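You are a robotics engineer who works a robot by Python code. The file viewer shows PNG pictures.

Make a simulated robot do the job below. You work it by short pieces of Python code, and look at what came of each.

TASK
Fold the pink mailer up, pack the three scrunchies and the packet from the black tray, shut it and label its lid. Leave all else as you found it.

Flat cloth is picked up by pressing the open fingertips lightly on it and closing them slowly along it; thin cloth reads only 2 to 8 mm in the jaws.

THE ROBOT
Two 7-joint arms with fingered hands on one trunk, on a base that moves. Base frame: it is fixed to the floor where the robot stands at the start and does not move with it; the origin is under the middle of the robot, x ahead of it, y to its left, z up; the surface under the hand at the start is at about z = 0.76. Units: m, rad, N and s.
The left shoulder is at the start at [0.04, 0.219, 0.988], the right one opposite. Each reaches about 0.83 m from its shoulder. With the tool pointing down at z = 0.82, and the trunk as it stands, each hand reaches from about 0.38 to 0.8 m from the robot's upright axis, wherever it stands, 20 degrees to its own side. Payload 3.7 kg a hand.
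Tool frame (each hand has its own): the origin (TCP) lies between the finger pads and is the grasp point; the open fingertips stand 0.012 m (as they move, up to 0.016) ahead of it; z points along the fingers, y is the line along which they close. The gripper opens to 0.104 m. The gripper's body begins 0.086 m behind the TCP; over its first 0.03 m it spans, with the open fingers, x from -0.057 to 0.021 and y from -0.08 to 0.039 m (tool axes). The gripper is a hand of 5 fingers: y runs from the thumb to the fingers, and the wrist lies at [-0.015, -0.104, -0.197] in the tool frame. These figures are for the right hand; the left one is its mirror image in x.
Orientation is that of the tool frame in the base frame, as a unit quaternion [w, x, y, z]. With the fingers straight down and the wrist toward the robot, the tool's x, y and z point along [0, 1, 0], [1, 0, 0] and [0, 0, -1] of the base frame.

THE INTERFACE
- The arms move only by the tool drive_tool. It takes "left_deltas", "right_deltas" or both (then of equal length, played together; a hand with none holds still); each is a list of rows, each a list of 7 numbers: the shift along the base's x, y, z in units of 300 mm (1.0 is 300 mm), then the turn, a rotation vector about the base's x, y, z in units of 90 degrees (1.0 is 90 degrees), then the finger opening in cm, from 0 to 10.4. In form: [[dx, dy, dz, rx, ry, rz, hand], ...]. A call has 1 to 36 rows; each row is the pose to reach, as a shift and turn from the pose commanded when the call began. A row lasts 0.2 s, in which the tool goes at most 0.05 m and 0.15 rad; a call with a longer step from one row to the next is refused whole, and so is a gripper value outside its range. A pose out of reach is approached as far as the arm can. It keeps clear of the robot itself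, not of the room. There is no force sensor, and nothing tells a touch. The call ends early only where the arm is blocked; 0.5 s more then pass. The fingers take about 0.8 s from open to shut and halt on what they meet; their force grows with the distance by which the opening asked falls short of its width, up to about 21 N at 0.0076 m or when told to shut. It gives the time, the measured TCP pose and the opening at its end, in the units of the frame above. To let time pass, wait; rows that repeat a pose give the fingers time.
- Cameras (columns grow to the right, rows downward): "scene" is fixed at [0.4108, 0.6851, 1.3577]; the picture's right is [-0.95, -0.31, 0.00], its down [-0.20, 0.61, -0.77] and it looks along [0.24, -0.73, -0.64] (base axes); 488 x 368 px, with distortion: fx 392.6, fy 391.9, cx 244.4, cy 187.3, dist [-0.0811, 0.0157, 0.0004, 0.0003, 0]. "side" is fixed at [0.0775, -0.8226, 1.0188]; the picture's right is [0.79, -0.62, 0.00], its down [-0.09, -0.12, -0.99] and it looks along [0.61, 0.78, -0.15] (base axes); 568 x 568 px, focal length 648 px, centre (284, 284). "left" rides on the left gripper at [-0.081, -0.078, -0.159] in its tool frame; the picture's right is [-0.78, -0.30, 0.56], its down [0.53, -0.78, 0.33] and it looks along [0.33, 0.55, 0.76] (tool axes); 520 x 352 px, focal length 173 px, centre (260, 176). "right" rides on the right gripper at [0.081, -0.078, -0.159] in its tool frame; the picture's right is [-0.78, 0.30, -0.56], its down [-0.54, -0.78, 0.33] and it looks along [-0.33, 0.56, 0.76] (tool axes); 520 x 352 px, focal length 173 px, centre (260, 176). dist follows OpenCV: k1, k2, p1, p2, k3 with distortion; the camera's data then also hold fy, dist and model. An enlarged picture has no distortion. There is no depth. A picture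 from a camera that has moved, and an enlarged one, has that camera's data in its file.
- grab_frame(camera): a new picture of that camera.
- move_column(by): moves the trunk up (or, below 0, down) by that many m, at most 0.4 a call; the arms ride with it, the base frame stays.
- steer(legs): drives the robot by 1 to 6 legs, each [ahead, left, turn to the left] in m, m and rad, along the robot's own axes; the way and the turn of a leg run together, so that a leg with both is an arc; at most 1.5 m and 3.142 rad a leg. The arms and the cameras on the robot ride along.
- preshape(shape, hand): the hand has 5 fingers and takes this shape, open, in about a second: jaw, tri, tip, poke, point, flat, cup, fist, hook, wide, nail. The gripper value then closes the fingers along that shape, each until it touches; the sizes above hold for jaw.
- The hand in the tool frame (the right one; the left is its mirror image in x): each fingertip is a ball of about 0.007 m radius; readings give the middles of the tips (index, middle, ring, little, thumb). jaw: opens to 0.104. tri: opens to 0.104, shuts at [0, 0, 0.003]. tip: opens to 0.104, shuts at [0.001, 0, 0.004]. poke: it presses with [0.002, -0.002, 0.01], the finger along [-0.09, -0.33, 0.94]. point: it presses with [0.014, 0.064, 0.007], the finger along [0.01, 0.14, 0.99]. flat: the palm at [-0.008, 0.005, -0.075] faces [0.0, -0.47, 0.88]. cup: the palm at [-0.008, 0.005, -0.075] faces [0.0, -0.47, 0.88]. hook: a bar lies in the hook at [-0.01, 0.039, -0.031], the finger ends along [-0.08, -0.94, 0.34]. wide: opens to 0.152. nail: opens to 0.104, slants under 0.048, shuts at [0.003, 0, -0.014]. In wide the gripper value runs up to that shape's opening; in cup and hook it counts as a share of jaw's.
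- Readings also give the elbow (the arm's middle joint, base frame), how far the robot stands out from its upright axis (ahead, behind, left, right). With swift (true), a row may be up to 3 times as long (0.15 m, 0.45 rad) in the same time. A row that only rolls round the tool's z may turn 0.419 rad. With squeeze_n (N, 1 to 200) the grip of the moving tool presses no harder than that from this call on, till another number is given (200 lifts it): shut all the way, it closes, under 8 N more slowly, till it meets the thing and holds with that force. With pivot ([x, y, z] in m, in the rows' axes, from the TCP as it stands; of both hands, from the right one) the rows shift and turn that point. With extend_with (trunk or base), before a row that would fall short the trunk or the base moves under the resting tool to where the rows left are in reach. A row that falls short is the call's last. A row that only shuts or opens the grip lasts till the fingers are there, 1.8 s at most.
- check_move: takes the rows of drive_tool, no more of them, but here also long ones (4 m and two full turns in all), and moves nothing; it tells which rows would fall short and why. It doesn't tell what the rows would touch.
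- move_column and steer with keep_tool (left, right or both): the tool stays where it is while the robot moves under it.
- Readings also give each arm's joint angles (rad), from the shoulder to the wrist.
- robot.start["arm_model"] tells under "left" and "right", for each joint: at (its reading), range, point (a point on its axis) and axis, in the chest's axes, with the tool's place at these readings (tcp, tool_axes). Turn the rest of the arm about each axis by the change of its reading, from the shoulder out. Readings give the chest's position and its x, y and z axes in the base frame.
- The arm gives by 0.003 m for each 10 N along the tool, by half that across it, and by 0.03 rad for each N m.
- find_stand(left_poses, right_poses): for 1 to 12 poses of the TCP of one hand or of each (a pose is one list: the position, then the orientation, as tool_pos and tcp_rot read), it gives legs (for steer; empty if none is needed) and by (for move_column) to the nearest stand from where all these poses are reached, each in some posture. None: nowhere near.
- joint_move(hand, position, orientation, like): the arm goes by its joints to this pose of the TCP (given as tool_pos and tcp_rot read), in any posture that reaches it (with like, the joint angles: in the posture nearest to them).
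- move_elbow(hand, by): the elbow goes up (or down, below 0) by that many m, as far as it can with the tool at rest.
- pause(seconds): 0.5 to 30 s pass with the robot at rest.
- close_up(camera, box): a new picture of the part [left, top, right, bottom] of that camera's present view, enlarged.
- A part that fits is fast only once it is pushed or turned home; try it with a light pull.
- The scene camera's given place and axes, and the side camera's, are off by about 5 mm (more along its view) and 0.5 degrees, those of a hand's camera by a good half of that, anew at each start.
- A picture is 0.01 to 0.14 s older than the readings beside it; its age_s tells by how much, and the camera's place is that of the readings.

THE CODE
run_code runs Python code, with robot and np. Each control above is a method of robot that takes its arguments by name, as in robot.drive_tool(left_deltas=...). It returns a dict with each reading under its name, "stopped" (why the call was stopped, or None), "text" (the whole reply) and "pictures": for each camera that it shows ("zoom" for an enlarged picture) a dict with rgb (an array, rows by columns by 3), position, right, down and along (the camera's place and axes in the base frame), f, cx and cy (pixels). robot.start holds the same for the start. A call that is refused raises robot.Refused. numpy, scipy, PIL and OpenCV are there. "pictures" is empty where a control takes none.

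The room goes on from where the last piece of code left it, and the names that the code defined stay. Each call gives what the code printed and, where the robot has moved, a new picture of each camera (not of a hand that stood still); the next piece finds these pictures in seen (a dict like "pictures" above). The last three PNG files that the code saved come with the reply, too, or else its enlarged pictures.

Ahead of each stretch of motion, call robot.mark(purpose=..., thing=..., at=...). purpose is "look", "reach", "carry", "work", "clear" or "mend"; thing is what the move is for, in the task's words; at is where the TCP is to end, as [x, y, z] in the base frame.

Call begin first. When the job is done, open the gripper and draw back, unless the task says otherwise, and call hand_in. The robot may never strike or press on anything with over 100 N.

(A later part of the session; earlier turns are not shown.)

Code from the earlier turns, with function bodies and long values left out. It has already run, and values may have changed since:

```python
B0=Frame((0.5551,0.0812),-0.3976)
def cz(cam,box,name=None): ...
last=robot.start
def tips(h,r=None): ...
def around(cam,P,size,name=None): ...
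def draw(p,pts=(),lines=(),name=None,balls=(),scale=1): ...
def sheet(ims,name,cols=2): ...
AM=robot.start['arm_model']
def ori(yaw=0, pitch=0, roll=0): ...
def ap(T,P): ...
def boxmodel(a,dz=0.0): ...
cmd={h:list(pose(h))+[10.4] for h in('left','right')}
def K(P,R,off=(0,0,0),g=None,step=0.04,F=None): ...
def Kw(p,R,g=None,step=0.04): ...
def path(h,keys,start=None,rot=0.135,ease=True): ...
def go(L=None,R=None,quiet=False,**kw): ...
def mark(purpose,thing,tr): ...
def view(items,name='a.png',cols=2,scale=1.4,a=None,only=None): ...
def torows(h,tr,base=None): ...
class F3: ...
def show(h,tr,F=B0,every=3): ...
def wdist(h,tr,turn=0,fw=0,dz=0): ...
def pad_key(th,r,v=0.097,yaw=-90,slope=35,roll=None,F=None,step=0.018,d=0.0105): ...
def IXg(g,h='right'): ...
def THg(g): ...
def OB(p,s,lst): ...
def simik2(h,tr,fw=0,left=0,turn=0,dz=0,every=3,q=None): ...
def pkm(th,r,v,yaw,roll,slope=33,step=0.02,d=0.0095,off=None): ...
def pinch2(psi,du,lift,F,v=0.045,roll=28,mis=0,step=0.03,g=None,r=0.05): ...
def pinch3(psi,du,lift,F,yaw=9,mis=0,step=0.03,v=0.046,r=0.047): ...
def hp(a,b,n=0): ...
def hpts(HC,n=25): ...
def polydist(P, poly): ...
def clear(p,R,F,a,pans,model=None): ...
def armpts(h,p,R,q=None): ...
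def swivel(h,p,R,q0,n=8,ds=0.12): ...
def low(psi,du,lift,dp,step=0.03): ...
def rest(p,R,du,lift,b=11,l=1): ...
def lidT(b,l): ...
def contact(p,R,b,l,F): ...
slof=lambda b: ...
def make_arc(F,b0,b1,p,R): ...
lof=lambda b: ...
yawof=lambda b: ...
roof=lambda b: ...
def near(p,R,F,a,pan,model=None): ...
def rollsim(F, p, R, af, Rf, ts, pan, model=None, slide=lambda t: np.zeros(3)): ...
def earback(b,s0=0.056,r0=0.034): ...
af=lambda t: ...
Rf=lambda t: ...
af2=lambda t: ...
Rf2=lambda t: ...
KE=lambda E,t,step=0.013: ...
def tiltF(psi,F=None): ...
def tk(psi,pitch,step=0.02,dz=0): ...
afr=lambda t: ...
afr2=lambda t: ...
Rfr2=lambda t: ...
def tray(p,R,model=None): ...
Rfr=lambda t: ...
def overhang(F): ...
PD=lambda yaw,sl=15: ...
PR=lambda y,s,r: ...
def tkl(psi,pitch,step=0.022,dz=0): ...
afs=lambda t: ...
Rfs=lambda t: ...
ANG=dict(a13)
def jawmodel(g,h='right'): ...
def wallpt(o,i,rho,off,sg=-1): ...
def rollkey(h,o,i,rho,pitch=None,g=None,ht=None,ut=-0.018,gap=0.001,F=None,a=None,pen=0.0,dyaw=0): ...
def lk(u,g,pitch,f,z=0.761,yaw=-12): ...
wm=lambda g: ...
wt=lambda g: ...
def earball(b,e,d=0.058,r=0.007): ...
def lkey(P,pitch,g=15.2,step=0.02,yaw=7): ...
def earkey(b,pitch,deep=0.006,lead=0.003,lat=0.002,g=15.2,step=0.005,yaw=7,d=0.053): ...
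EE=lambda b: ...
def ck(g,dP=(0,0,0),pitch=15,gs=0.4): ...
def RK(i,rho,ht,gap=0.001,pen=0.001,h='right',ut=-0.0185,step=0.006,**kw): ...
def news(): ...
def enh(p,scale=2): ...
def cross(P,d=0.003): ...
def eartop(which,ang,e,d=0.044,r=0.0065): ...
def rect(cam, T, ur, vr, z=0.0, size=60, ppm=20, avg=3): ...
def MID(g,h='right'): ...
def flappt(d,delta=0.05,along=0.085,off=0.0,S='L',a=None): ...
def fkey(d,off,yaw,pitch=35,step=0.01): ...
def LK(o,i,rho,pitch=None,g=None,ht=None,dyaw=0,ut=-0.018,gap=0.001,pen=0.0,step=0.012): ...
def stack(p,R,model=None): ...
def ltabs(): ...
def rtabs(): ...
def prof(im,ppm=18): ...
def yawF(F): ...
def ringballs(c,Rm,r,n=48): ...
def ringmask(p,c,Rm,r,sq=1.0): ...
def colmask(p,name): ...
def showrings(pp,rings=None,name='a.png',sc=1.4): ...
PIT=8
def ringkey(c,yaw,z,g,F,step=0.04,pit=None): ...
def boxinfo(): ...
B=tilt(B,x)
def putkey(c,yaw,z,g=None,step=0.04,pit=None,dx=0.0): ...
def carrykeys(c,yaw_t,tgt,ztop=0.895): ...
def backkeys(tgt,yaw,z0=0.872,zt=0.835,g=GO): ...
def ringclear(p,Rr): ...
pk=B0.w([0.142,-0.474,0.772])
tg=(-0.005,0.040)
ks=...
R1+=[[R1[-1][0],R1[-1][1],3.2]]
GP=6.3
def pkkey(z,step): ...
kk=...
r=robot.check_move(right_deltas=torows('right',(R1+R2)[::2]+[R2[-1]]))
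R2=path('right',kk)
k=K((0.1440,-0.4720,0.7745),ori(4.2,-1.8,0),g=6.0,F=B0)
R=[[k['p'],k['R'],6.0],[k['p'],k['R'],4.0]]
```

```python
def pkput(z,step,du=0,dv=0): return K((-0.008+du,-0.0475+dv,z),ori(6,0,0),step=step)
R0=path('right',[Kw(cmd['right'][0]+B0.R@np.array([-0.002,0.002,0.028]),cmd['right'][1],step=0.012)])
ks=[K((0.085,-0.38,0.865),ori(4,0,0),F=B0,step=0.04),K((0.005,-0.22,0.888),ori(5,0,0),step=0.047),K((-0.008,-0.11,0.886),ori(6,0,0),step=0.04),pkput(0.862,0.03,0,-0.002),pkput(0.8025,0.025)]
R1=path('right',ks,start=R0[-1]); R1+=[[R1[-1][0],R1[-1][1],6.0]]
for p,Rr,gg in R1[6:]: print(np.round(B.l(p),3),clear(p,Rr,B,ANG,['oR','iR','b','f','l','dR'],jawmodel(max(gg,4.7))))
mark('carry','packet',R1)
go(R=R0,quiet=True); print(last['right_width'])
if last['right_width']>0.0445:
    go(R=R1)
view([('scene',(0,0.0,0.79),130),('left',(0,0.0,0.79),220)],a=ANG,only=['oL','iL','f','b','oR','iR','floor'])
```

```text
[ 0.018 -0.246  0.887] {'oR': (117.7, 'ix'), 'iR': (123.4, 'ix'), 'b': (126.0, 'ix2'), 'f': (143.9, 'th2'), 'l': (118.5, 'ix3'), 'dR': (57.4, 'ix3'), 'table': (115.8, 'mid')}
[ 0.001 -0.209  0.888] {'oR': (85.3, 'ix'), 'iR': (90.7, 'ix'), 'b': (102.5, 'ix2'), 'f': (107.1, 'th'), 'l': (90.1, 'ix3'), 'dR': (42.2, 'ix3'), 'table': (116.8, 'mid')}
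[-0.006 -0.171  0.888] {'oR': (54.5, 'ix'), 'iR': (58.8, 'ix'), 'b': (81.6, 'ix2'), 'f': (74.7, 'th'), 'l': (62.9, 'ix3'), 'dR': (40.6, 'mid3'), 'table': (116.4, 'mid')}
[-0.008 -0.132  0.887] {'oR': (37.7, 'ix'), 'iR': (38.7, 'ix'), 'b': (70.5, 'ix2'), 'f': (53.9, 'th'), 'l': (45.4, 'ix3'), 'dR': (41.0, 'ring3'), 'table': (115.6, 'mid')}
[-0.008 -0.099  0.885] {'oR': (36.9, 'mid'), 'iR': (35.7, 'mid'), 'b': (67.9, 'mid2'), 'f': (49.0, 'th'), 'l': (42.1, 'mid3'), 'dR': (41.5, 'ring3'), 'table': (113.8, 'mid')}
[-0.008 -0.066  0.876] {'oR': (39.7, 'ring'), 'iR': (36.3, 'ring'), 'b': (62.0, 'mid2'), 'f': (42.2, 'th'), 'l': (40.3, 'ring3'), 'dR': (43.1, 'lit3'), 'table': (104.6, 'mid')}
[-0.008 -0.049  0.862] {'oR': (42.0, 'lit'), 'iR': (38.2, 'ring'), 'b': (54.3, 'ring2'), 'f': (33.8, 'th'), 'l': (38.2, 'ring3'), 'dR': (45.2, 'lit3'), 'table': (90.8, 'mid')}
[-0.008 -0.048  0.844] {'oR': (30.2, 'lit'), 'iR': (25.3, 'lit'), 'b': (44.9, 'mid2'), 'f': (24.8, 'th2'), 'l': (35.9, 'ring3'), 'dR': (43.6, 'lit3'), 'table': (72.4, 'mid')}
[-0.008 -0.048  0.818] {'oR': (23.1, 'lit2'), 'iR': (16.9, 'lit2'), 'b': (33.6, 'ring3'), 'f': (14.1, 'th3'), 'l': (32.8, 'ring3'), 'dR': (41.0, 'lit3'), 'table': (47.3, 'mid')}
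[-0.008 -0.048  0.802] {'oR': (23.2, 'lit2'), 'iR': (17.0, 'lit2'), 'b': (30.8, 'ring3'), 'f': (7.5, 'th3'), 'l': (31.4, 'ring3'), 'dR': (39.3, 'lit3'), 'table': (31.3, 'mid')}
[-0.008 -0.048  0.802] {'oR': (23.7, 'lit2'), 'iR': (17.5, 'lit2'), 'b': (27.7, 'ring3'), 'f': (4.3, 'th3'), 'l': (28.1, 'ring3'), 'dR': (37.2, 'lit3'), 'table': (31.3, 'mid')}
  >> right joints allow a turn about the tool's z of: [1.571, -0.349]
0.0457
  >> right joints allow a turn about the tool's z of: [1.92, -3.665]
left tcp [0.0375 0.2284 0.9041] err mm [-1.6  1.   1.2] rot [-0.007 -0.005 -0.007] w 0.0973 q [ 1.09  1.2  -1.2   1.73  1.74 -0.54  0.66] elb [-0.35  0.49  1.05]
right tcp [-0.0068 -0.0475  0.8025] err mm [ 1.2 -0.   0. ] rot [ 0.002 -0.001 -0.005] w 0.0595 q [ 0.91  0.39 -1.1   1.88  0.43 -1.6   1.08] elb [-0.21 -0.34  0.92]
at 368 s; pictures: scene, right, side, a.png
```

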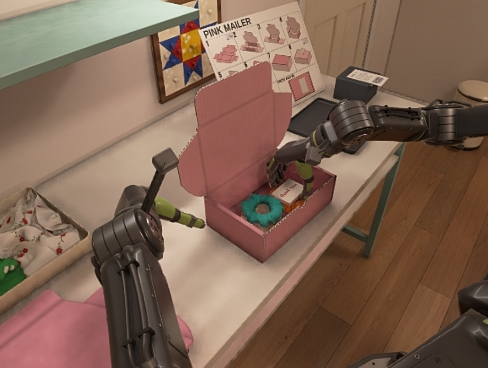

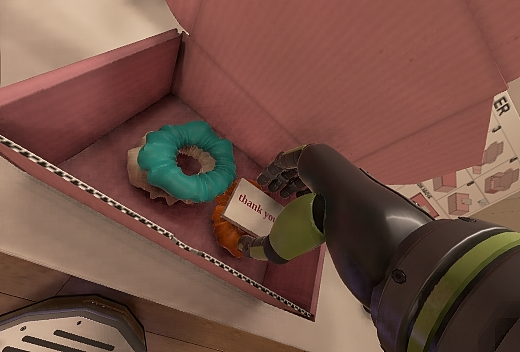

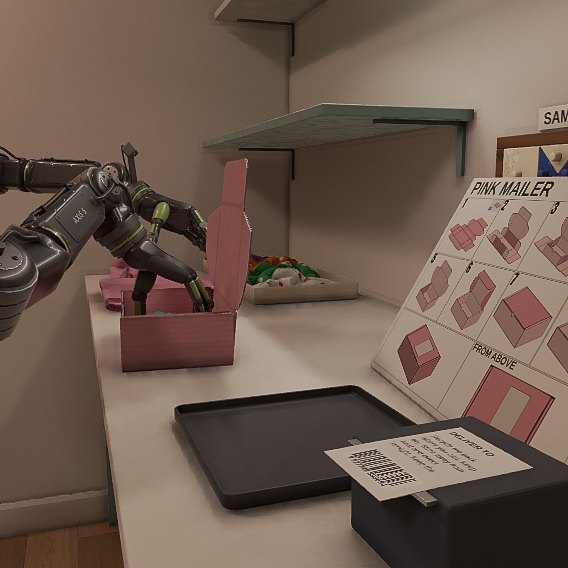

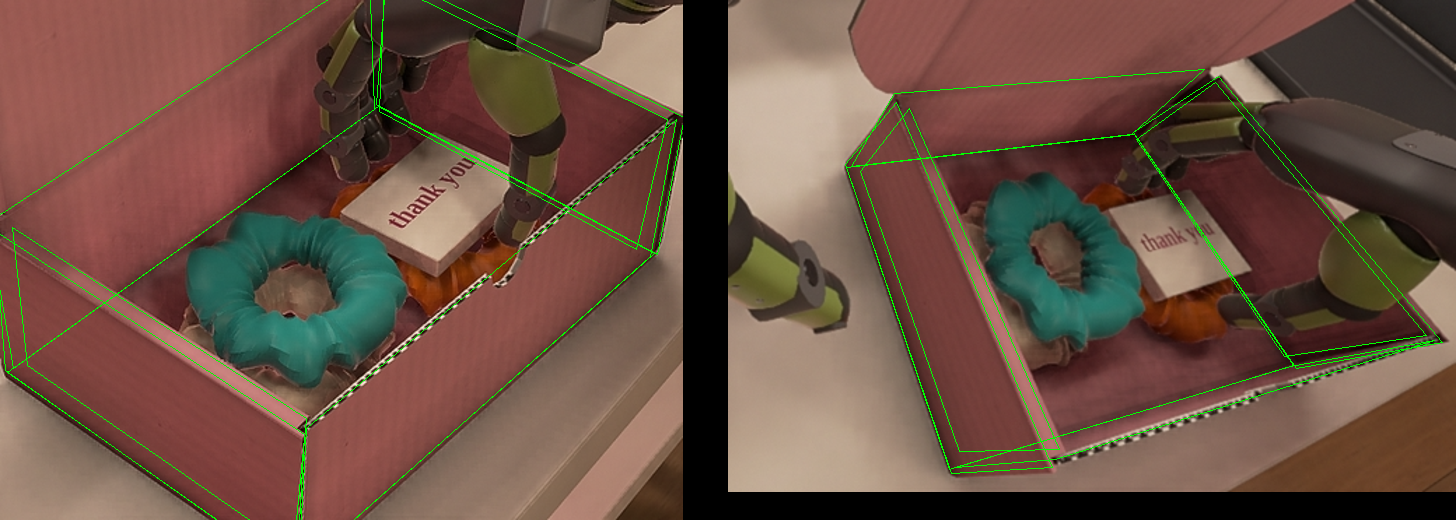

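```python
def lidpt(pan,a,w,off,A):
    s={'dL':1,'dR':-1}.get(pan,0); T=boxmodel(A)[pan][0]
    return ap(T,[0.150+a,(s*(0.1093+w) if s else w),-off])
def hs(h,psi,roll=48):
    return ori(90-psi,0,-roll) if h=='left' else ori(psi-90,0,roll)
GR=9.0
kk=[K((-0.006,-0.050,0.858),ori(6,1,0),g=6.2,step=0.03),K((-0.012,-0.14,0.895),ori(3,0,18),g=7,step=0.045),K((0.005,-0.225,0.92),ori(-2,0,38),g=8.2,step=0.04),K((0.106,-0.205,0.935),hs('right',85),IXg(GR),g=GR,step=0.035)]
R=path('right',kk)
for p,Rr,gg in R: print(np.round(B.l(p),3),round(gg,1),clear(p,Rr,B,ANG,['oR','iR','f','l','dR'],jawmodel(gg)))
q=simik2('right',R)
def flapkeys(h,phis,A0):
    pan='dL' if h=='left' else 'dR'; g=10.4 if h=='left' else GR; out=[]
    for ph in phis:
        s=ph/100; A=dict(A0); A[pan]=ph
        a=0.072 if h=='left' else 0.098; w=0.054-(0.008 if h=='left' else 0.012)*s
        k=K(lidpt(pan,a,w,0.0085,A),hs(h,85-27*s),IXg(g,h),g=g,step=0.012); out.append((k,A))
    return out
for h,q0 in(('left',None),('right',q)):
    ks=flapkeys(h,[0 if h=='right' else 11,25,50,75,100],ANG)
    for k,A in ks: print(h,np.round(B.l(k['p']),3),clear(k['p'],k['R'],B,A,['o'+h[0].upper(),'l','d'+h[0].upper(),'t','f'],jawmodel(k['g'],h)))
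    simik2(h,[[k['p'],k['R'],k['g']] for k,A in ks],every=1,q=q0)
```

```text
[-0.007 -0.048  0.82 ] 6.1 {'oR': (24.1, 'lit2'), 'iR': (18.0, 'lit2'), 'f': (12.9, 'th3'), 'l': (29.4, 'ring3'), 'dR': (38.8, 'lit3'), 'table': (49.3, 'mid')}
[-0.006 -0.049  0.848] 6.2 {'oR': (33.9, 'lit'), 'iR': (29.4, 'lit'), 'f': (21.9, 'th2'), 'l': (32.1, 'ring3'), 'dR': (40.6, 'lit3'), 'table': (77.1, 'th')}
[-0.007 -0.059  0.868] 6.4 {'oR': (39.0, 'ring'), 'iR': (34.3, 'ring'), 'f': (31.5, 'th'), 'l': (34.0, 'ring3'), 'dR': (38.4, 'lit3'), 'table': (96.5, 'mid')}
[-0.011 -0.098  0.883] 6.7 {'oR': (32.4, 'ring'), 'iR': (32.3, 'mid'), 'f': (40.1, 'th'), 'l': (39.5, 'mid3'), 'dR': (39.0, 'ring3'), 'table': (110.0, 'mid')}
[-0.012 -0.14   0.895] 7.0 {'oR': (48.8, 'ix'), 'iR': (50.4, 'ix'), 'f': (55.2, 'th'), 'l': (51.3, 'ix3'), 'dR': (40.5, 'ring3'), 'table': (119.2, 'ring')}
[-0.006 -0.176  0.905] 7.4 {'oR': (74.1, 'ix'), 'iR': (77.9, 'ix'), 'f': (82.4, 'th'), 'l': (71.6, 'ix2'), 'dR': (38.4, 'ix3'), 'table': (126.0, 'ring')}
[ 0.001 -0.21   0.913] 7.8 {'oR': (104.7, 'ix'), 'iR': (109.4, 'ix'), 'f': (112.3, 'th'), 'l': (96.5, 'ix'), 'dR': (46.7, 'ix2'), 'table': (131.4, 'ring')}
[ 0.005 -0.225  0.921] 8.3 {'oR': (121.5, 'th'), 'iR': (126.4, 'th'), 'f': (128.1, 'th'), 'l': (109.7, 'ix'), 'dR': (53.7, 'ix'), 'table': (136.5, 'ring')}
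[ 0.031 -0.217  0.929] 8.7 {'oR': (119.0, 'th'), 'iR': (123.5, 'th'), 'f': (133.0, 'th'), 'l': (96.5, 'ix'), 'dR': (33.8, 'ix'), 'table': (142.2, 'ring')}
[ 0.054 -0.207  0.933] 9.0 {'oR': (114.8, 'th'), 'iR': (118.9, 'th'), 'f': (138.8, 'th'), 'l': (87.4, 'ix'), 'dR': (24.0, 'ix'), 'table': (145.2, 'ring')}
0 [ 0.94  0.39 -1.1   1.9   0.46 -1.63  1.08] err 0.000 0.00 elb [-0.21 -0.35  0.93] wr [-0.12 -0.08  1.02] d 0.389
3 [ 0.95  0.6  -0.9   2.06  0.69 -1.57  1.1 ] err 0.000 0.00 elb [-0.23 -0.41  0.95] wr [-0.12 -0.17  1.07] d 0.349
6 [ 0.69  1.01 -0.55  2.03  1.14 -1.12  0.97] err 0.000 0.00 elb [-0.33 -0.51  0.97] wr [-0.12 -0.34  1.07] d 0.357
9 [ 0.68  0.93 -0.49  1.83  1.27 -0.95  0.93] err 0.000 0.00 elb [-0.32 -0.49  0.95] wr [-0.08 -0.37  1.05] d 0.405
left [0.033 0.161 0.905] {'oL': (63.6, 'th'), 'l': (45.1, 'ix'), 'dL': (-1.1, 'ix2'), 't': (86.8, 'ix2'), 'f': (80.3, 'th'), 'table': (116.9, 'ring')}
left [0.021 0.155 0.906] {'oL': (61.1, 'th'), 'l': (44.0, 'ix'), 'dL': (-0.1, 'ix2'), 't': (86.1, 'ix2'), 'f': (72.0, 'th'), 'table': (118.5, 'ring')}
left [0.003 0.136 0.908] {'oL': (60.4, 'th'), 'l': (41.9, 'ix'), 'dL': (-0.0, 'ix'), 't': (84.1, 'ix2'), 'f': (64.4, 'th'), 'table': (120.8, 'ring')}
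left [-0.006  0.111  0.91 ] {'oL': (53.5, 'ring'), 'l': (39.9, 'ix'), 'dL': (-0.1, 'ix'), 't': (81.2, 'ix2'), 'f': (64.0, 'th'), 'table': (122.2, 'ring')}
left [-0.006  0.084  0.91 ] {'oL': (45.4, 'ring'), 'l': (37.9, 'ix'), 'dL': (-0.1, 'ix'), 't': (76.8, 'ix3'), 'f': (65.2, 'th'), 'table': (122.5, 'ring')}
0 [ 1.18  1.12 -1.32  1.88  1.27 -0.52  1.21] err 0.000 0.00 elb [-0.32  0.47  1.04] wr [-0.09  0.29  1.03] d 0.394
1 [ 1.15  1.14 -1.3   1.98  1.03 -0.57  1.48] err 0.000 0.00 elb [-0.32  0.48  1.04] wr [-0.11  0.28  1.03] d 0.369
2 [ 1.09  1.12 -1.25  2.13  0.71 -0.74  1.85] err 0.000 0.00 elb [-0.32  0.47  1.03] wr [-0.14  0.24  1.03] d 0.331
3 [ 1.04  1.03 -1.21  2.23  0.5  -0.98  2.07] err 0.000 0.00 elb [-0.3   0.46  1.01] wr [-0.16  0.2   1.03] d 0.305
4 [ 1.02  0.88 -1.2   2.26  0.37 -1.23  2.21] err 0.000 0.00 elb [-0.27  0.43  0.99] wr [-0.18  0.15  1.03] d 0.296
right [ 0.053 -0.165  0.929] {'oR': (89.1, 'th'), 'l': (46.0, 'ix'), 'dR': (-1.0, 'ix2'), 't': (69.6, 'ix2'), 'f': (116.6, 'th'), 'table': (141.4, 'ring')}
right [ 0.031 -0.155  0.932] {'oR': (86.4, 'th'), 'l': (43.0, 'ix'), 'dR': (-0.0, 'ix'), 't': (67.2, 'ix2'), 'f': (102.5, 'th'), 'table': (144.2, 'ring')}
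right [ 0.015 -0.137  0.934] {'oR': (83.5, 'ring'), 'l': (40.0, 'ix'), 'dR': (-0.0, 'ix'), 't': (64.0, 'ix2'), 'f': (94.8, 'th'), 'table': (146.4, 'ring')}
right [ 0.006 -0.113  0.935] {'oR': (75.8, 'ring'), 'l': (37.0, 'ix'), 'dR': (-0.1, 'ix'), 't': (60.2, 'ix2'), 'f': (93.8, 'th'), 'table': (147.6, 'ring')}
right [ 0.007 -0.089  0.935] {'oR': (70.4, 'ring'), 'l': (34.0, 'ix'), 'dR': (-0.1, 'ix'), 't': (55.6, 'ix2'), 'f': (95.3, 'th'), 'table': (147.8, 'ring')}
0 [ 0.71  0.85 -0.55  1.87  1.13 -0.97  1.06] err 0.000 0.00 elb [-0.31 -0.47  0.94] wr [-0.08 -0.32  1.05] d 0.395
1 [ 0.66  0.87 -0.56  2.04  0.91 -1.02  1.35] err 0.000 0.00 elb [-0.32 -0.48  0.94] wr [-0.11 -0.3   1.05] d 0.353
2 [ 0.64  0.81 -0.58  2.17  0.68 -1.16  1.59] err 0.000 0.00 elb [-0.31 -0.47  0.93] wr [-0.14 -0.26  1.05] d 0.320
3 [ 0.66  0.7  -0.65  2.25  0.47 -1.35  1.75] err 0.000 0.00 elb [-0.29 -0.44  0.91] wr [-0.16 -0.22  1.06] d 0.301
4 [ 0.7   0.56 -0.73  2.25  0.29 -1.52  1.86] err 0.000 0.00 elb [-0.27 -0.4   0.9 ] wr [-0.17 -0.17  1.06] d 0.299
at 368 s; pictures: none, as the robot has not moved
```

```python
for h in('left','right'): print(h,np.round(AM[h]['range'],2).tolist())
def hh(kl,kr):
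    a=jawmodel(kl[2],'left'); b=jawmodel(kr[2],'right'); A_=a[0]@kl[1].T+kl[0]; B_=b[0]@kr[1].T+kr[0]
    D=np.linalg.norm(A_[:,None]-B_[None],axis=2)-a[1][:,None]-b[1][None]; i,j=np.unravel_index(D.argmin(),D.shape); return round(float(D[i,j])*1000),a[3][a[2][i]],b[3][b[2][j]]
def T3(k): return [k['p'],k['R'],k['g']]
def state(th,b=84,**kw):
    A=dict(ANG); A.update(b=b,l=th+90-b); A.update(kw); return A
def lidkeys(h,ths,phi=100,psiL=(66,78),psiR=(64,66)):
    pan='dL' if h=='left' else 'dR'; g=10.4 if h=='left' else GR; out=[]
    for th in ths:
        s=(th+7)/55; A=state(th,b=83.3+2*s,dL=phi,dR=phi); ps=psiL if h=='left' else psiR
        a,w=(0.072,0.046) if h=='left' else (0.098,0.042)
        out.append((K(lidpt(pan,a,w,0.0085,A),hs(h,ps[0]+(ps[1]-ps[0])*s),IXg(g,h),g=g,step=0.012),A))
    return out
ths=[-7,10,25,38,48]
KL=lidkeys('left',ths); KR=lidkeys('right',ths)
for (kl,A),(kr,_) in zip(KL,KR):
    print(hh(T3(kl),T3(kr)),clear(kl['p'],kl['R'],B,A,['oL','l','dL','t','f'],jawmodel(10.4,'left')),clear(kr['p'],kr['R'],B,A,['oR','l','dR','t','f'],jawmodel(GR)))
qL=simik2('left',[T3(k) for k,A in flapkeys('left',[11,40,70],ANG)]+[T3(k) for k,A in KL],every=1)
qR=simik2('right',R[::3]+[T3(k) for k,A in flapkeys('right',[0,40,70],ANG)]+[T3(k) for k,A in KR],every=1)
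```

```text
left [[-1.15, 2.97], [-0.4, 2.57], [-2.57, 2.57], [0.03, 2.51], [-2.86, 2.86], [-2.01, 2.01], [-3.0, 3.0]]
right [[-1.15, 2.97], [-0.4, 2.57], [-2.57, 2.57], [0.03, 2.51], [-2.86, 2.86], [-2.01, 2.01], [-3.0, 3.0]]
(122, 'th', 'th') {'oL': (45.6, 'ring'), 'l': (37.9, 'ix'), 'dL': (-0.2, 'ix'), 't': (74.5, 'ix3'), 'f': (63.5, 'th'), 'table': (122.4, 'ring')} {'oR': (70.5, 'ring'), 'l': (34.0, 'ix'), 'dR': (-0.1, 'ix'), 't': (54.6, 'ix2'), 'f': (93.4, 'th'), 'table': (147.7, 'ring')}
(130, 'th', 'th') {'oL': (32.1, 'ring'), 'l': (37.4, 'ix2'), 'dL': (-0.2, 'ix'), 't': (67.7, 'ix3'), 'f': (49.3, 'th'), 'table': (108.1, 'ring')} {'oR': (57.4, 'ring'), 'l': (33.3, 'ix2'), 'dR': (-0.1, 'ix'), 't': (50.0, 'ix3'), 'f': (74.5, 'th'), 'table': (134.4, 'ring')}
(137, 'th', 'th') {'oL': (16.9, 'ring'), 'l': (35.6, 'ix2'), 'dL': (-0.2, 'ix'), 't': (62.5, 'ix3'), 'f': (40.0, 'th'), 'table': (90.9, 'ring')} {'oR': (39.7, 'ring'), 'l': (31.9, 'ix2'), 'dR': (-0.1, 'ix'), 't': (45.9, 'ix3'), 'f': (58.6, 'th'), 'table': (116.1, 'ring')}
(142, 'th', 'th') {'oL': (4.5, 'mid'), 'l': (32.6, 'ix2'), 'dL': (-0.2, 'ix'), 't': (57.0, 'ix3'), 'f': (35.7, 'th'), 'table': (73.4, 'ring')} {'oR': (21.4, 'ring'), 'l': (29.8, 'ix2'), 'dR': (-0.1, 'ix'), 't': (42.9, 'ix3'), 'f': (46.9, 'th'), 'table': (96.3, 'ring')}
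(147, 'th', 'th') {'oL': (-7.7, 'mid'), 'l': (29.9, 'ix2'), 'dL': (-0.2, 'ix'), 't': (50.9, 'palm'), 'f': (35.2, 'th'), 'table': (58.9, 'ring')} {'oR': (8.4, 'ring'), 'l': (27.8, 'ix2'), 'dR': (-0.1, 'ix'), 't': (40.2, 'ix3'), 'f': (40.6, 'th'), 'table': (79.2, 'ring')}
0 [ 1.18  1.12 -1.32  1.88  1.27 -0.52  1.21] err 0.000 0.00 elb [-0.32  0.47  1.04] wr [-0.09  0.29  1.03] d 0.394
1 [ 1.14  1.14 -1.31  2.08  0.81 -0.65  1.74] err 0.000 0.00 elb [-0.32  0.48  1.04] wr [-0.13  0.26  1.03] d 0.345
2 [ 1.08  1.06 -1.25  2.22  0.53 -0.92  2.05] err 0.000 0.00 elb [-0.31  0.46  1.02] wr [-0.16  0.21  1.03] d 0.308
3 [ 1.07  0.98 -1.24  2.24  0.49 -1.01  2.09] err 0.000 0.00 elb [-0.29  0.45  1.01] wr [-0.17  0.18  1.03] d 0.303
4 [ 1.01  1.05 -1.25  2.28  0.47 -0.91  2.06] err 0.000 0.00 elb [-0.31  0.46  1.01] wr [-0.18  0.2   1.02] d 0.291
5 [ 0.96  1.1  -1.26  2.29  0.44 -0.82  2.03] err 0.000 0.00 elb [-0.33  0.47  1.01] wr [-0.19  0.21  1.  ] d 0.289
6 [ 0.91  1.13 -1.28  2.28  0.42 -0.72  1.99] err 0.000 0.00 elb [-0.34  0.47  1.01] wr [-0.19  0.22  0.98] d 0.293
7 [ 0.88  1.14 -1.29  2.25  0.42 -0.65  1.96] err 0.000 0.00 elb [-0.34  0.48  1.01] wr [-0.19  0.23  0.97] d 0.301
0 [ 0.94  0.39 -1.1   1.9   0.46 -1.63  1.08] err 0.000 0.00 elb [-0.21 -0.35  0.93] wr [-0.12 -0.08  1.02] d 0.389
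1 [ 0.93  0.59 -0.88  2.06  0.69 -1.58  1.09] err 0.000 0.00 elb [-0.23 -0.41  0.95] wr [-0.12 -0.17  1.07] d 0.349
2 [ 0.67  0.99 -0.52  2.03  1.13 -1.14  0.96] err 0.000 0.00 elb [-0.33 -0.5   0.97] wr [-0.12 -0.34  1.07] d 0.357
3 [ 0.66  0.9  -0.45  1.83  1.25 -0.97  0.92] err 0.000 0.00 elb [-0.32 -0.49  0.95] wr [-0.08 -0.37  1.05] d 0.405
4 [ 0.69  0.82 -0.52  1.87  1.12 -0.99  1.04] err 0.000 0.00 elb [-0.31 -0.47  0.94] wr [-0.08 -0.32  1.05] d 0.395
5 [ 0.63  0.83 -0.55  2.13  0.77 -1.11  1.49] err 0.000 0.00 elb [-0.32 -0.47  0.93] wr [-0.13 -0.28  1.05] d 0.332
6 [ 0.65  0.71 -0.62  2.24  0.51 -1.31  1.71] err 0.000 0.00 elb [-0.3  -0.44  0.91] wr [-0.16 -0.23  1.06] d 0.303
7 [ 0.68  0.62 -0.68  2.25  0.41 -1.41  1.77] err 0.000 0.00 elb [-0.28 -0.42  0.9 ] wr [-0.17 -0.2   1.06] d 0.301
8 [ 0.6   0.66 -0.69  2.34  0.36 -1.41  1.8 ] err 0.000 0.00 elb [-0.3  -0.43  0.89] wr [-0.2  -0.2   1.04] d 0.275
9 [ 0.51  0.69 -0.7   2.4   0.3  -1.39  1.83] err 0.000 0.00 elb [-0.32 -0.44  0.88] wr [-0.22 -0.2   1.02] d 0.259
10 [ 0.43  0.71 -0.72  2.43  0.23 -1.33  1.84] err 0.000 0.00 elb [-0.34 -0.44  0.88] wr [-0.23 -0.2   1.  ] d 0.252
11 [ 0.37  0.73 -0.73  2.43  0.18 -1.28  1.85] err 0.000 0.00 elb [-0.36 -0.45  0.87] wr [-0.24 -0.2   0.99] d 0.252
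at 368 s; pictures: none, as the robot has not moved
```

```python
def hs(h,psi,roll=None):
    return ori(90-psi,0,-(roll or 34)) if h=='left' else ori(psi-90,0,roll or 46)
KL=lidkeys('left',ths,psiL=(68,80)); KR=lidkeys('right',ths,psiR=(68,74))
A=state(48,b=85,dL=92,dR=90)
kland=K((0.0,0.1158,0.8450),hs('left',80),IXg(10.4,'left'),g=10.4)
print('land',clear(kland['p'],kland['R'],B,A,['oL','l','dL','t','f'],jawmodel(10.4,'left')))
print(np.round(B.l(kland['p']+np.array(last['left_fingertips'])@kland['R'].T),4))
qL=simik2('left',[T3(k) for k,A_ in flapkeys('left',[11,40,70],ANG)]+[T3(k) for k,A_ in KL]+[T3(kland)],every=2)
qR=simik2('right',R[::3]+[T3(k) for k,A_ in flapkeys('right',[0,40,70],ANG)]+[T3(k) for k,A_ in KR],every=4)
VT=-0.03
def tuckkey(th,t,d,pit,g,b=85,off=0.0105,yaw=0,roll=0,step=0.012):
    A=state(th,b=b,dL=92,dR=90,t=t); P=ap(boxmodel(A)['t'][0],[0.300+d,VT,-off])
    return K(P,ori(yaw,pit,roll),THg(g),g=g,step=step),A
seq=[(48,0,0.057,12,8),(48,25,0.054,12,8),(48,50,0.051,13,7.5),(48,75,0.047,17,6.5),(48,95,0.044,21,5.3),(48,110,0.042,22,4.3),(60,110,0.042,34,4.25),(71,108,0.042,45,4.25)]
KT=[tuckkey(*s) for s in seq]
for k,A in KT: print(np.round(B.l(k['p']),3),clear(k['p'],k['R'],B,A,['l','t','f'],jawmodel(k['g'])),hh(T3(kland),T3(k)))
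q=simik2('right',[T3(k) for k,A in KT],every=1,q=qR)
```

```text
land {'oL': (0.1, 'ix'), 'l': (26.5, 'ix3'), 'dL': (-0.5, 'ix'), 't': (38.4, 'palm'), 'f': (32.8, 'th2'), 'table': (62.0, 'ring')}
[[-0.0015  0.1161  0.8453]
 [-0.0025  0.1294  0.8348]
 [-0.0046  0.146   0.8288]
 [-0.0104  0.1678  0.8366]
 [-0.1179  0.1005  0.8434]]
0 [ 1.37  1.06 -1.43  1.91  1.13 -0.77  1.3 ] err 0.000 0.00 elb [-0.29  0.46  1.06] wr [-0.08  0.26  1.06] d 0.385
2 [ 1.34  0.96 -1.41  2.19  0.71 -1.17  1.94] err 0.000 0.00 elb [-0.27  0.44  1.05] wr [-0.15  0.18  1.07] d 0.316
4 [ 1.29  0.97 -1.42  2.26  0.67 -1.13  1.92] err 0.000 0.00 elb [-0.27  0.45  1.05] wr [-0.17  0.17  1.05] d 0.298
6 [ 1.19  1.06 -1.45  2.29  0.61 -0.97  1.84] err 0.000 0.00 elb [-0.3   0.46  1.03] wr [-0.18  0.19  1.02] d 0.290
8 [ 1.14  1.09 -1.46  2.26  0.59 -0.88  1.78] err 0.000 0.00 elb [-0.31  0.47  1.03] wr [-0.18  0.21  1.  ] d 0.298
0 [ 0.94  0.39 -1.1   1.9   0.46 -1.63  1.08] err 0.000 0.00 elb [-0.21 -0.35  0.93] wr [-0.12 -0.08  1.02] d 0.389
4 [ 0.71  0.82 -0.53  1.87  1.1  -1.02  1.05] err 0.000 0.00 elb [-0.3  -0.47  0.94] wr [-0.08 -0.32  1.06] d 0.394
8 [ 0.63  0.72 -0.67  2.32  0.49 -1.34  1.72] err 0.000 0.00 elb [-0.3  -0.44  0.91] wr [-0.19 -0.21  1.05] d 0.281
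11 [ 0.4   0.83 -0.69  2.4   0.38 -1.15  1.72] err 0.000 0.00 elb [-0.36 -0.47  0.9 ] wr [-0.22 -0.23  0.99] d 0.260
[-0.018 -0.03   0.993] {'l': (48.2, 'th'), 't': (0.3, 'th'), 'f': (135.4, 'th'), 'table': (212.9, 'th')} (83, 'cam', 'cam')
[-0.032 -0.03   0.973] {'l': (45.6, 'th'), 't': (0.3, 'th'), 'f': (114.8, 'th'), 'table': (192.8, 'th')} (66, 'cam', 'cam')
[-0.038 -0.03   0.951] {'l': (31.1, 'mid'), 't': (0.5, 'th'), 'f': (92.4, 'th'), 'table': (170.3, 'th')} (49, 'cam', 'cam')
[-0.036 -0.03   0.932] {'l': (15.7, 'mid'), 't': (0.7, 'th'), 'f': (72.2, 'th'), 'table': (150.2, 'th')} (37, 'cam', 'cam')
[-0.033 -0.03   0.921] {'l': (5.8, 'mid'), 't': (0.8, 'th'), 'f': (61.1, 'th'), 'table': (138.1, 'th')} (33, 'cam', 'cam')
[-0.028 -0.03   0.913] {'l': (-1.0, 'mid'), 't': (1.0, 'th'), 'f': (57.4, 'th'), 'table': (131.9, 'th')} (32, 'cam', 'cam')
[-0.042 -0.03   0.888] {'l': (-1.4, 'mid'), 't': (1.0, 'th'), 'f': (25.7, 'th'), 'table': (102.0, 'th')} (60, 'cam', 'cam')
[-0.052 -0.03   0.864] {'l': (-1.5, 'mid'), 't': (1.0, 'th'), 'f': (-2.6, 'th'), 'table': (73.5, 'th')} (94, 'th3', 'cam')
0 [ 1.31  0.28 -1.07  2.03  0.57 -1.98  1.26] err 0.000 0.00 elb [-0.16 -0.31  1.03] wr [-0.17 -0.05  1.16] d 0.357
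1 [ 1.29  0.3  -1.13  2.08  0.56 -1.98  1.33] err 0.000 0.00 elb [-0.16 -0.32  1.02] wr [-0.18 -0.05  1.14] d 0.343
2 [ 1.27  0.32 -1.2   2.12  0.52 -1.95  1.38] err 0.000 0.00 elb [-0.17 -0.33  1.01] wr [-0.19 -0.05  1.12] d 0.333
3 [ 1.25  0.35 -1.29  2.16  0.41 -1.91  1.44] err 0.000 0.00 elb [-0.17 -0.33  1.01] wr [-0.2  -0.05  1.09] d 0.324
4 [ 1.24  0.36 -1.37  2.17  0.31 -1.87  1.48] err 0.000 0.00 elb [-0.17 -0.34  1.  ] wr [-0.21 -0.05  1.07] d 0.320
5 [ 1.24  0.37 -1.4   2.16  0.27 -1.85  1.49] err 0.000 0.00 elb [-0.17 -0.34  1.  ] wr [-0.2  -0.05  1.06] d 0.323
6 [ 1.17  0.37 -1.61  2.22 -0.08 -1.88  1.6 ] err 0.000 0.00 elb [-0.18 -0.34  0.98] wr [-0.24 -0.05  0.99] d 0.308
7 [ 1.09  0.35 -1.79  2.18 -0.43 -1.91  1.67] err 0.000 0.00 elb [-0.19 -0.33  0.95] wr [-0.27 -0.05  0.93] d 0.319
at 368 s; pictures: none, as the robot has not moved
```

```python
kk=[K((-0.005,-0.050,0.858),ori(6,1,0),g=6.2,step=0.03),K((-0.012,-0.14,0.895),ori(3,0,18),g=7,step=0.045),K((0.008,-0.222,0.92),ori(-2,0,37),g=8.2,step=0.04),K((0.110,-0.195,0.933),hs('right',85),IXg(GR),g=GR,step=0.035)]
R=path('right',kk)
L=path('left',[K((0.104,0.197,0.907),hs('left',85),IXg(10.4,'left'),g=10.4,step=0.01)])
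print([clear(p,Rr,B,ANG,['dR'],jawmodel(gg))['dR'][0] for p,Rr,gg in R],[clear(p,Rr,B,ANG,['dL'],jawmodel(gg,'left'))['dL'][0] for p,Rr,gg in L])
L=[list(cmd['left']) for _ in range(len(R)-len(L))]+L
mark('reach','lid flaps of the pink mailer',R)
go(L=L,R=R,squeeze_n=200)
print(np.round(B.l(tips('right')),4)); print(np.round(B.l(tips('left')),4))
view([('scene',(0.03,0,0.91),230),('side',(0.03,-0.12,0.91),300),('left',(0.05,0.05,0.91),400),('right',(0.05,-0.05,0.91),400)],a=ANG)
```

```text
[38.4, 39.9, 37.6, 39.0, 40.6, 36.6, 44.2, 48.5, 24.8, 16.5] [39.9, 31.8, 24.8]
  >> left joints allow a turn about the tool's z of: [2.269, -2.793]
  >> right joints allow a turn about the tool's z of: [2.793, -2.269]
left tcp [0.0433 0.197  0.9065] err mm [-1.5 -1.8 -0. ] rot [-0.002 -0.001 -0.006] w 0.0973 q [ 1.27  1.1  -1.3   1.8   1.34 -0.76  0.98] elb [-0.32  0.47  1.06]
right tcp [ 0.0589 -0.1984  0.9311] err mm [ 1.1 -1.2 -0. ] rot [0.001 0.005 0.004] w 0.0908 q [ 0.66  0.83 -0.42  1.82  1.18 -1.06  0.93] elb [-0.29 -0.47  0.94]
[[ 0.1102 -0.1952  0.9334]
 [ 0.1099 -0.2073  0.9194]
 [ 0.1102 -0.2216  0.9103]
 [ 0.1049 -0.2429  0.9109]
 [ 0.0068 -0.1918  0.9297]]
[[ 0.1011  0.1953  0.9073]
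 [ 0.1013  0.2086  0.8968]
 [ 0.1007  0.2254  0.8907]
 [ 0.097   0.2475  0.8985]
 [-0.0164  0.1906  0.9053]]
at 373 s; pictures: scene, right, left, side, a.png
```

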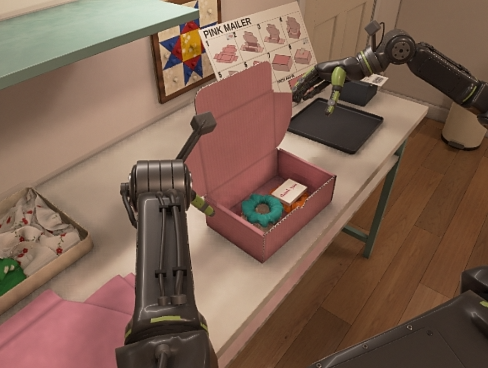

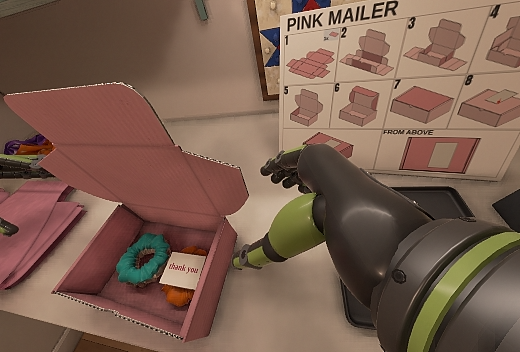

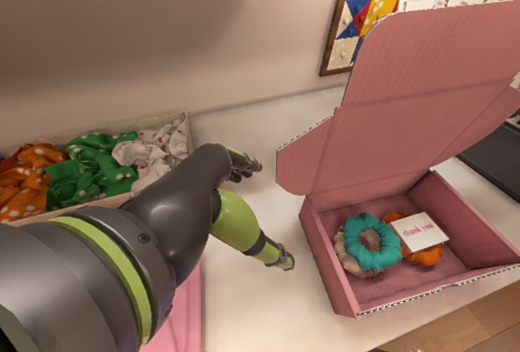

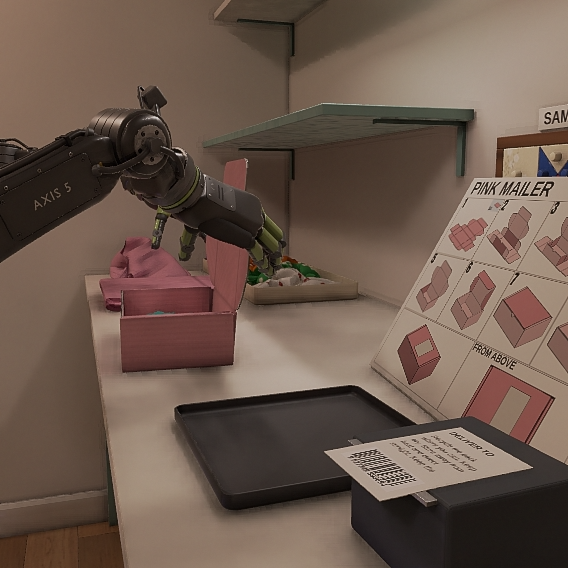

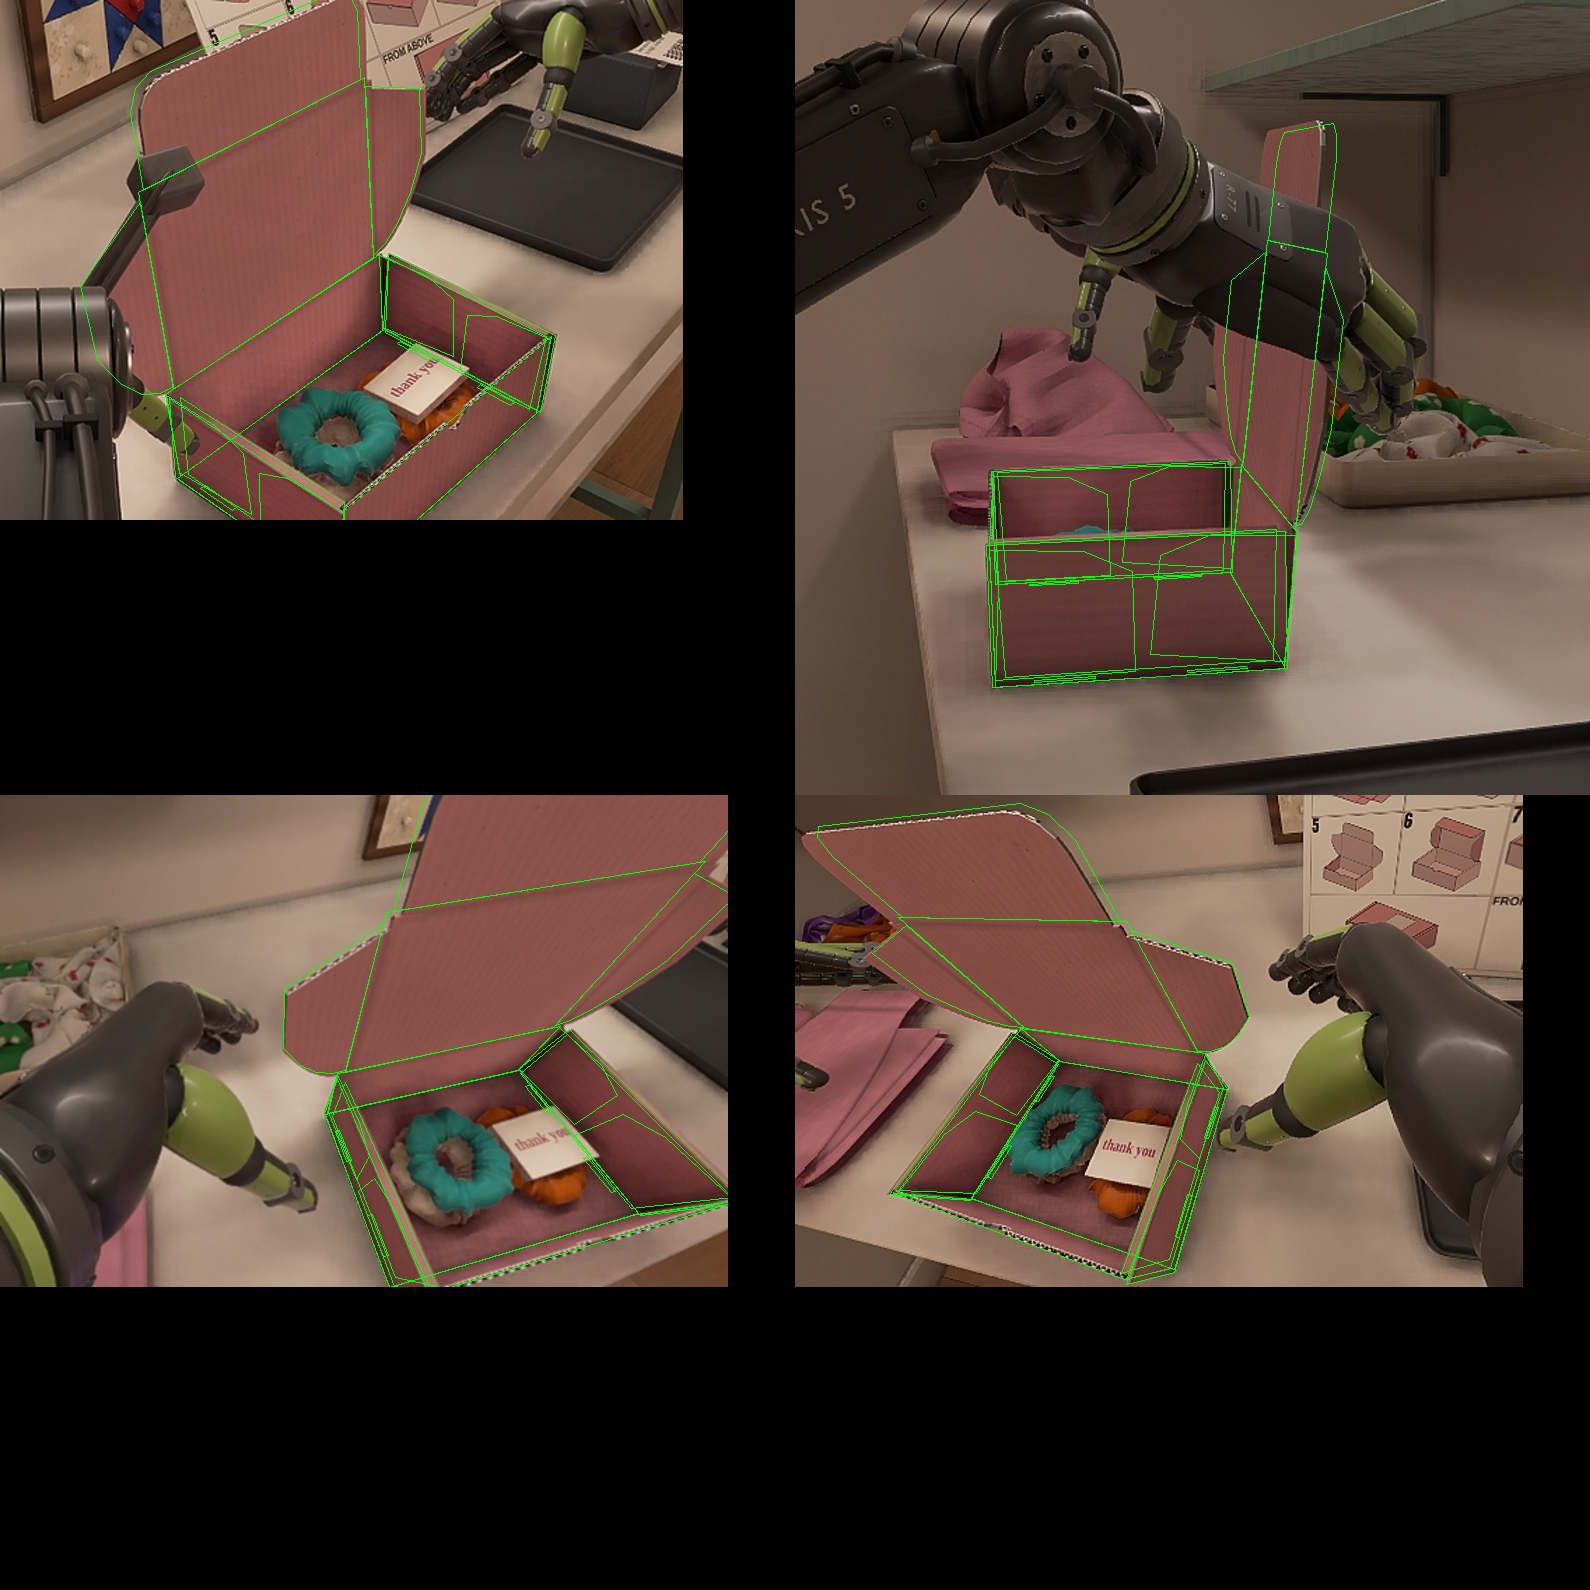

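```python
CARD=cz('right',[375,115,515,210])
ANG['t']=6
IXL=np.array(last['left_fingertips'][0]); IXR=np.array(last['right_fingertips'][0]); print(IXL,IXR)
def fkey(h,ph,A0,off=0.0085,w=None,step=0.011):
    pan='dL' if h=='left' else 'dR'; s=max(ph,0)/100; A=dict(A0); A[pan]=ph
    a=0.072 if h=='left' else 0.098
    if w is None: w=0.054-(0.008 if h=='left' else 0.012)*s
    return K(lidpt(pan,a,w,off,A),hs(h,85-17*s),IXL if h=='left' else IXR,g=10.4 if h=='left' else GR,step=step)
L=[T3(fkey('left',6,ANG,0.017,0.072)),T3(fkey('left',8,ANG,0.014,0.057))]+[T3(fkey('left',p,ANG)) for p in(9,18,30,43,56,69,81,92,100)]
R=[T3(fkey('right',0,ANG,0.014,0.072)),T3(fkey('right',0,ANG,0.013,0.057))]+[T3(fkey('right',p,ANG)) for p in(4,16,29,43,56,69,81,92,100)]
for a_,b_ in zip(L,R): print(np.round(B.l(a_[0]+a_[1]@IXL),4),np.round(B.l(b_[0]+b_[1]@IXR),4))
r=robot.check_move(left_deltas=torows('left',L),right_deltas=torows('right',R)); print(r['text'].split('\n')[0])
if 'every row is in reach' in r['text']:
    mark('work','lid flaps of the pink mailer',R)
    go(L=L,R=R)
    ANG.update(dL=100,dR=100)
    view([('scene',(0.03,0,0.91),230),('side',(0.03,-0.12,0.91),300),('left',(0.05,0.05,0.89),400),('right',(0.05,-0.05,0.89),400)],a=ANG)
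```

```text
[-0.0057  0.0574  0.0029] [0.007  0.0509 0.0036]
[0.103  0.1827 0.9053] [ 0.1108 -0.1813  0.9305]
[0.0995 0.1677 0.9057] [ 0.1098 -0.1663  0.9306]
[0.0937 0.1633 0.9064] [ 0.1016 -0.1633  0.9316]
[0.0856 0.1619 0.9074] [ 0.0908 -0.1617  0.933 ]
[0.0754 0.1582 0.9087] [ 0.08   -0.1576  0.9344]
[0.0656 0.1521 0.91  ] [ 0.07   -0.1508  0.9356]
[0.0576 0.144  0.911 ] [ 0.0627 -0.1428  0.9365]
[0.0518 0.1346 0.9117] [ 0.0576 -0.1336  0.9372]
[0.0484 0.1251 0.9121] [ 0.0548 -0.1246  0.9375]
[0.0471 0.1162 0.9123] [ 0.054  -0.1163  0.9376]
[0.0472 0.1097 0.9123] [ 0.0544 -0.1104  0.9376]
every row is in reach
  >> left joints allow a turn about the tool's z of: [1.047, -1.571]
  >> right joints allow a turn about the tool's z of: [1.571, -1.047]
left tcp [-0.0076  0.0953  0.9141] err mm [0.7 1.3 2.6] rot [ 0.003 -0.002  0.005] w 0.0973 q [ 1.25  0.9  -1.31  2.2   0.7  -1.23  1.9 ] elb [-0.27  0.44  1.04]
right tcp [ 0.0077 -0.1031  0.9358] err mm [ 3.3 -4.9  0.7] rot [-0.002  0.003 -0.013] w 0.0911 q [ 0.65  0.61 -0.59  2.23  0.49 -1.42  1.63] elb [-0.27 -0.41  0.9 ]
at 378 s; pictures: scene, right, left, side, a.png
```

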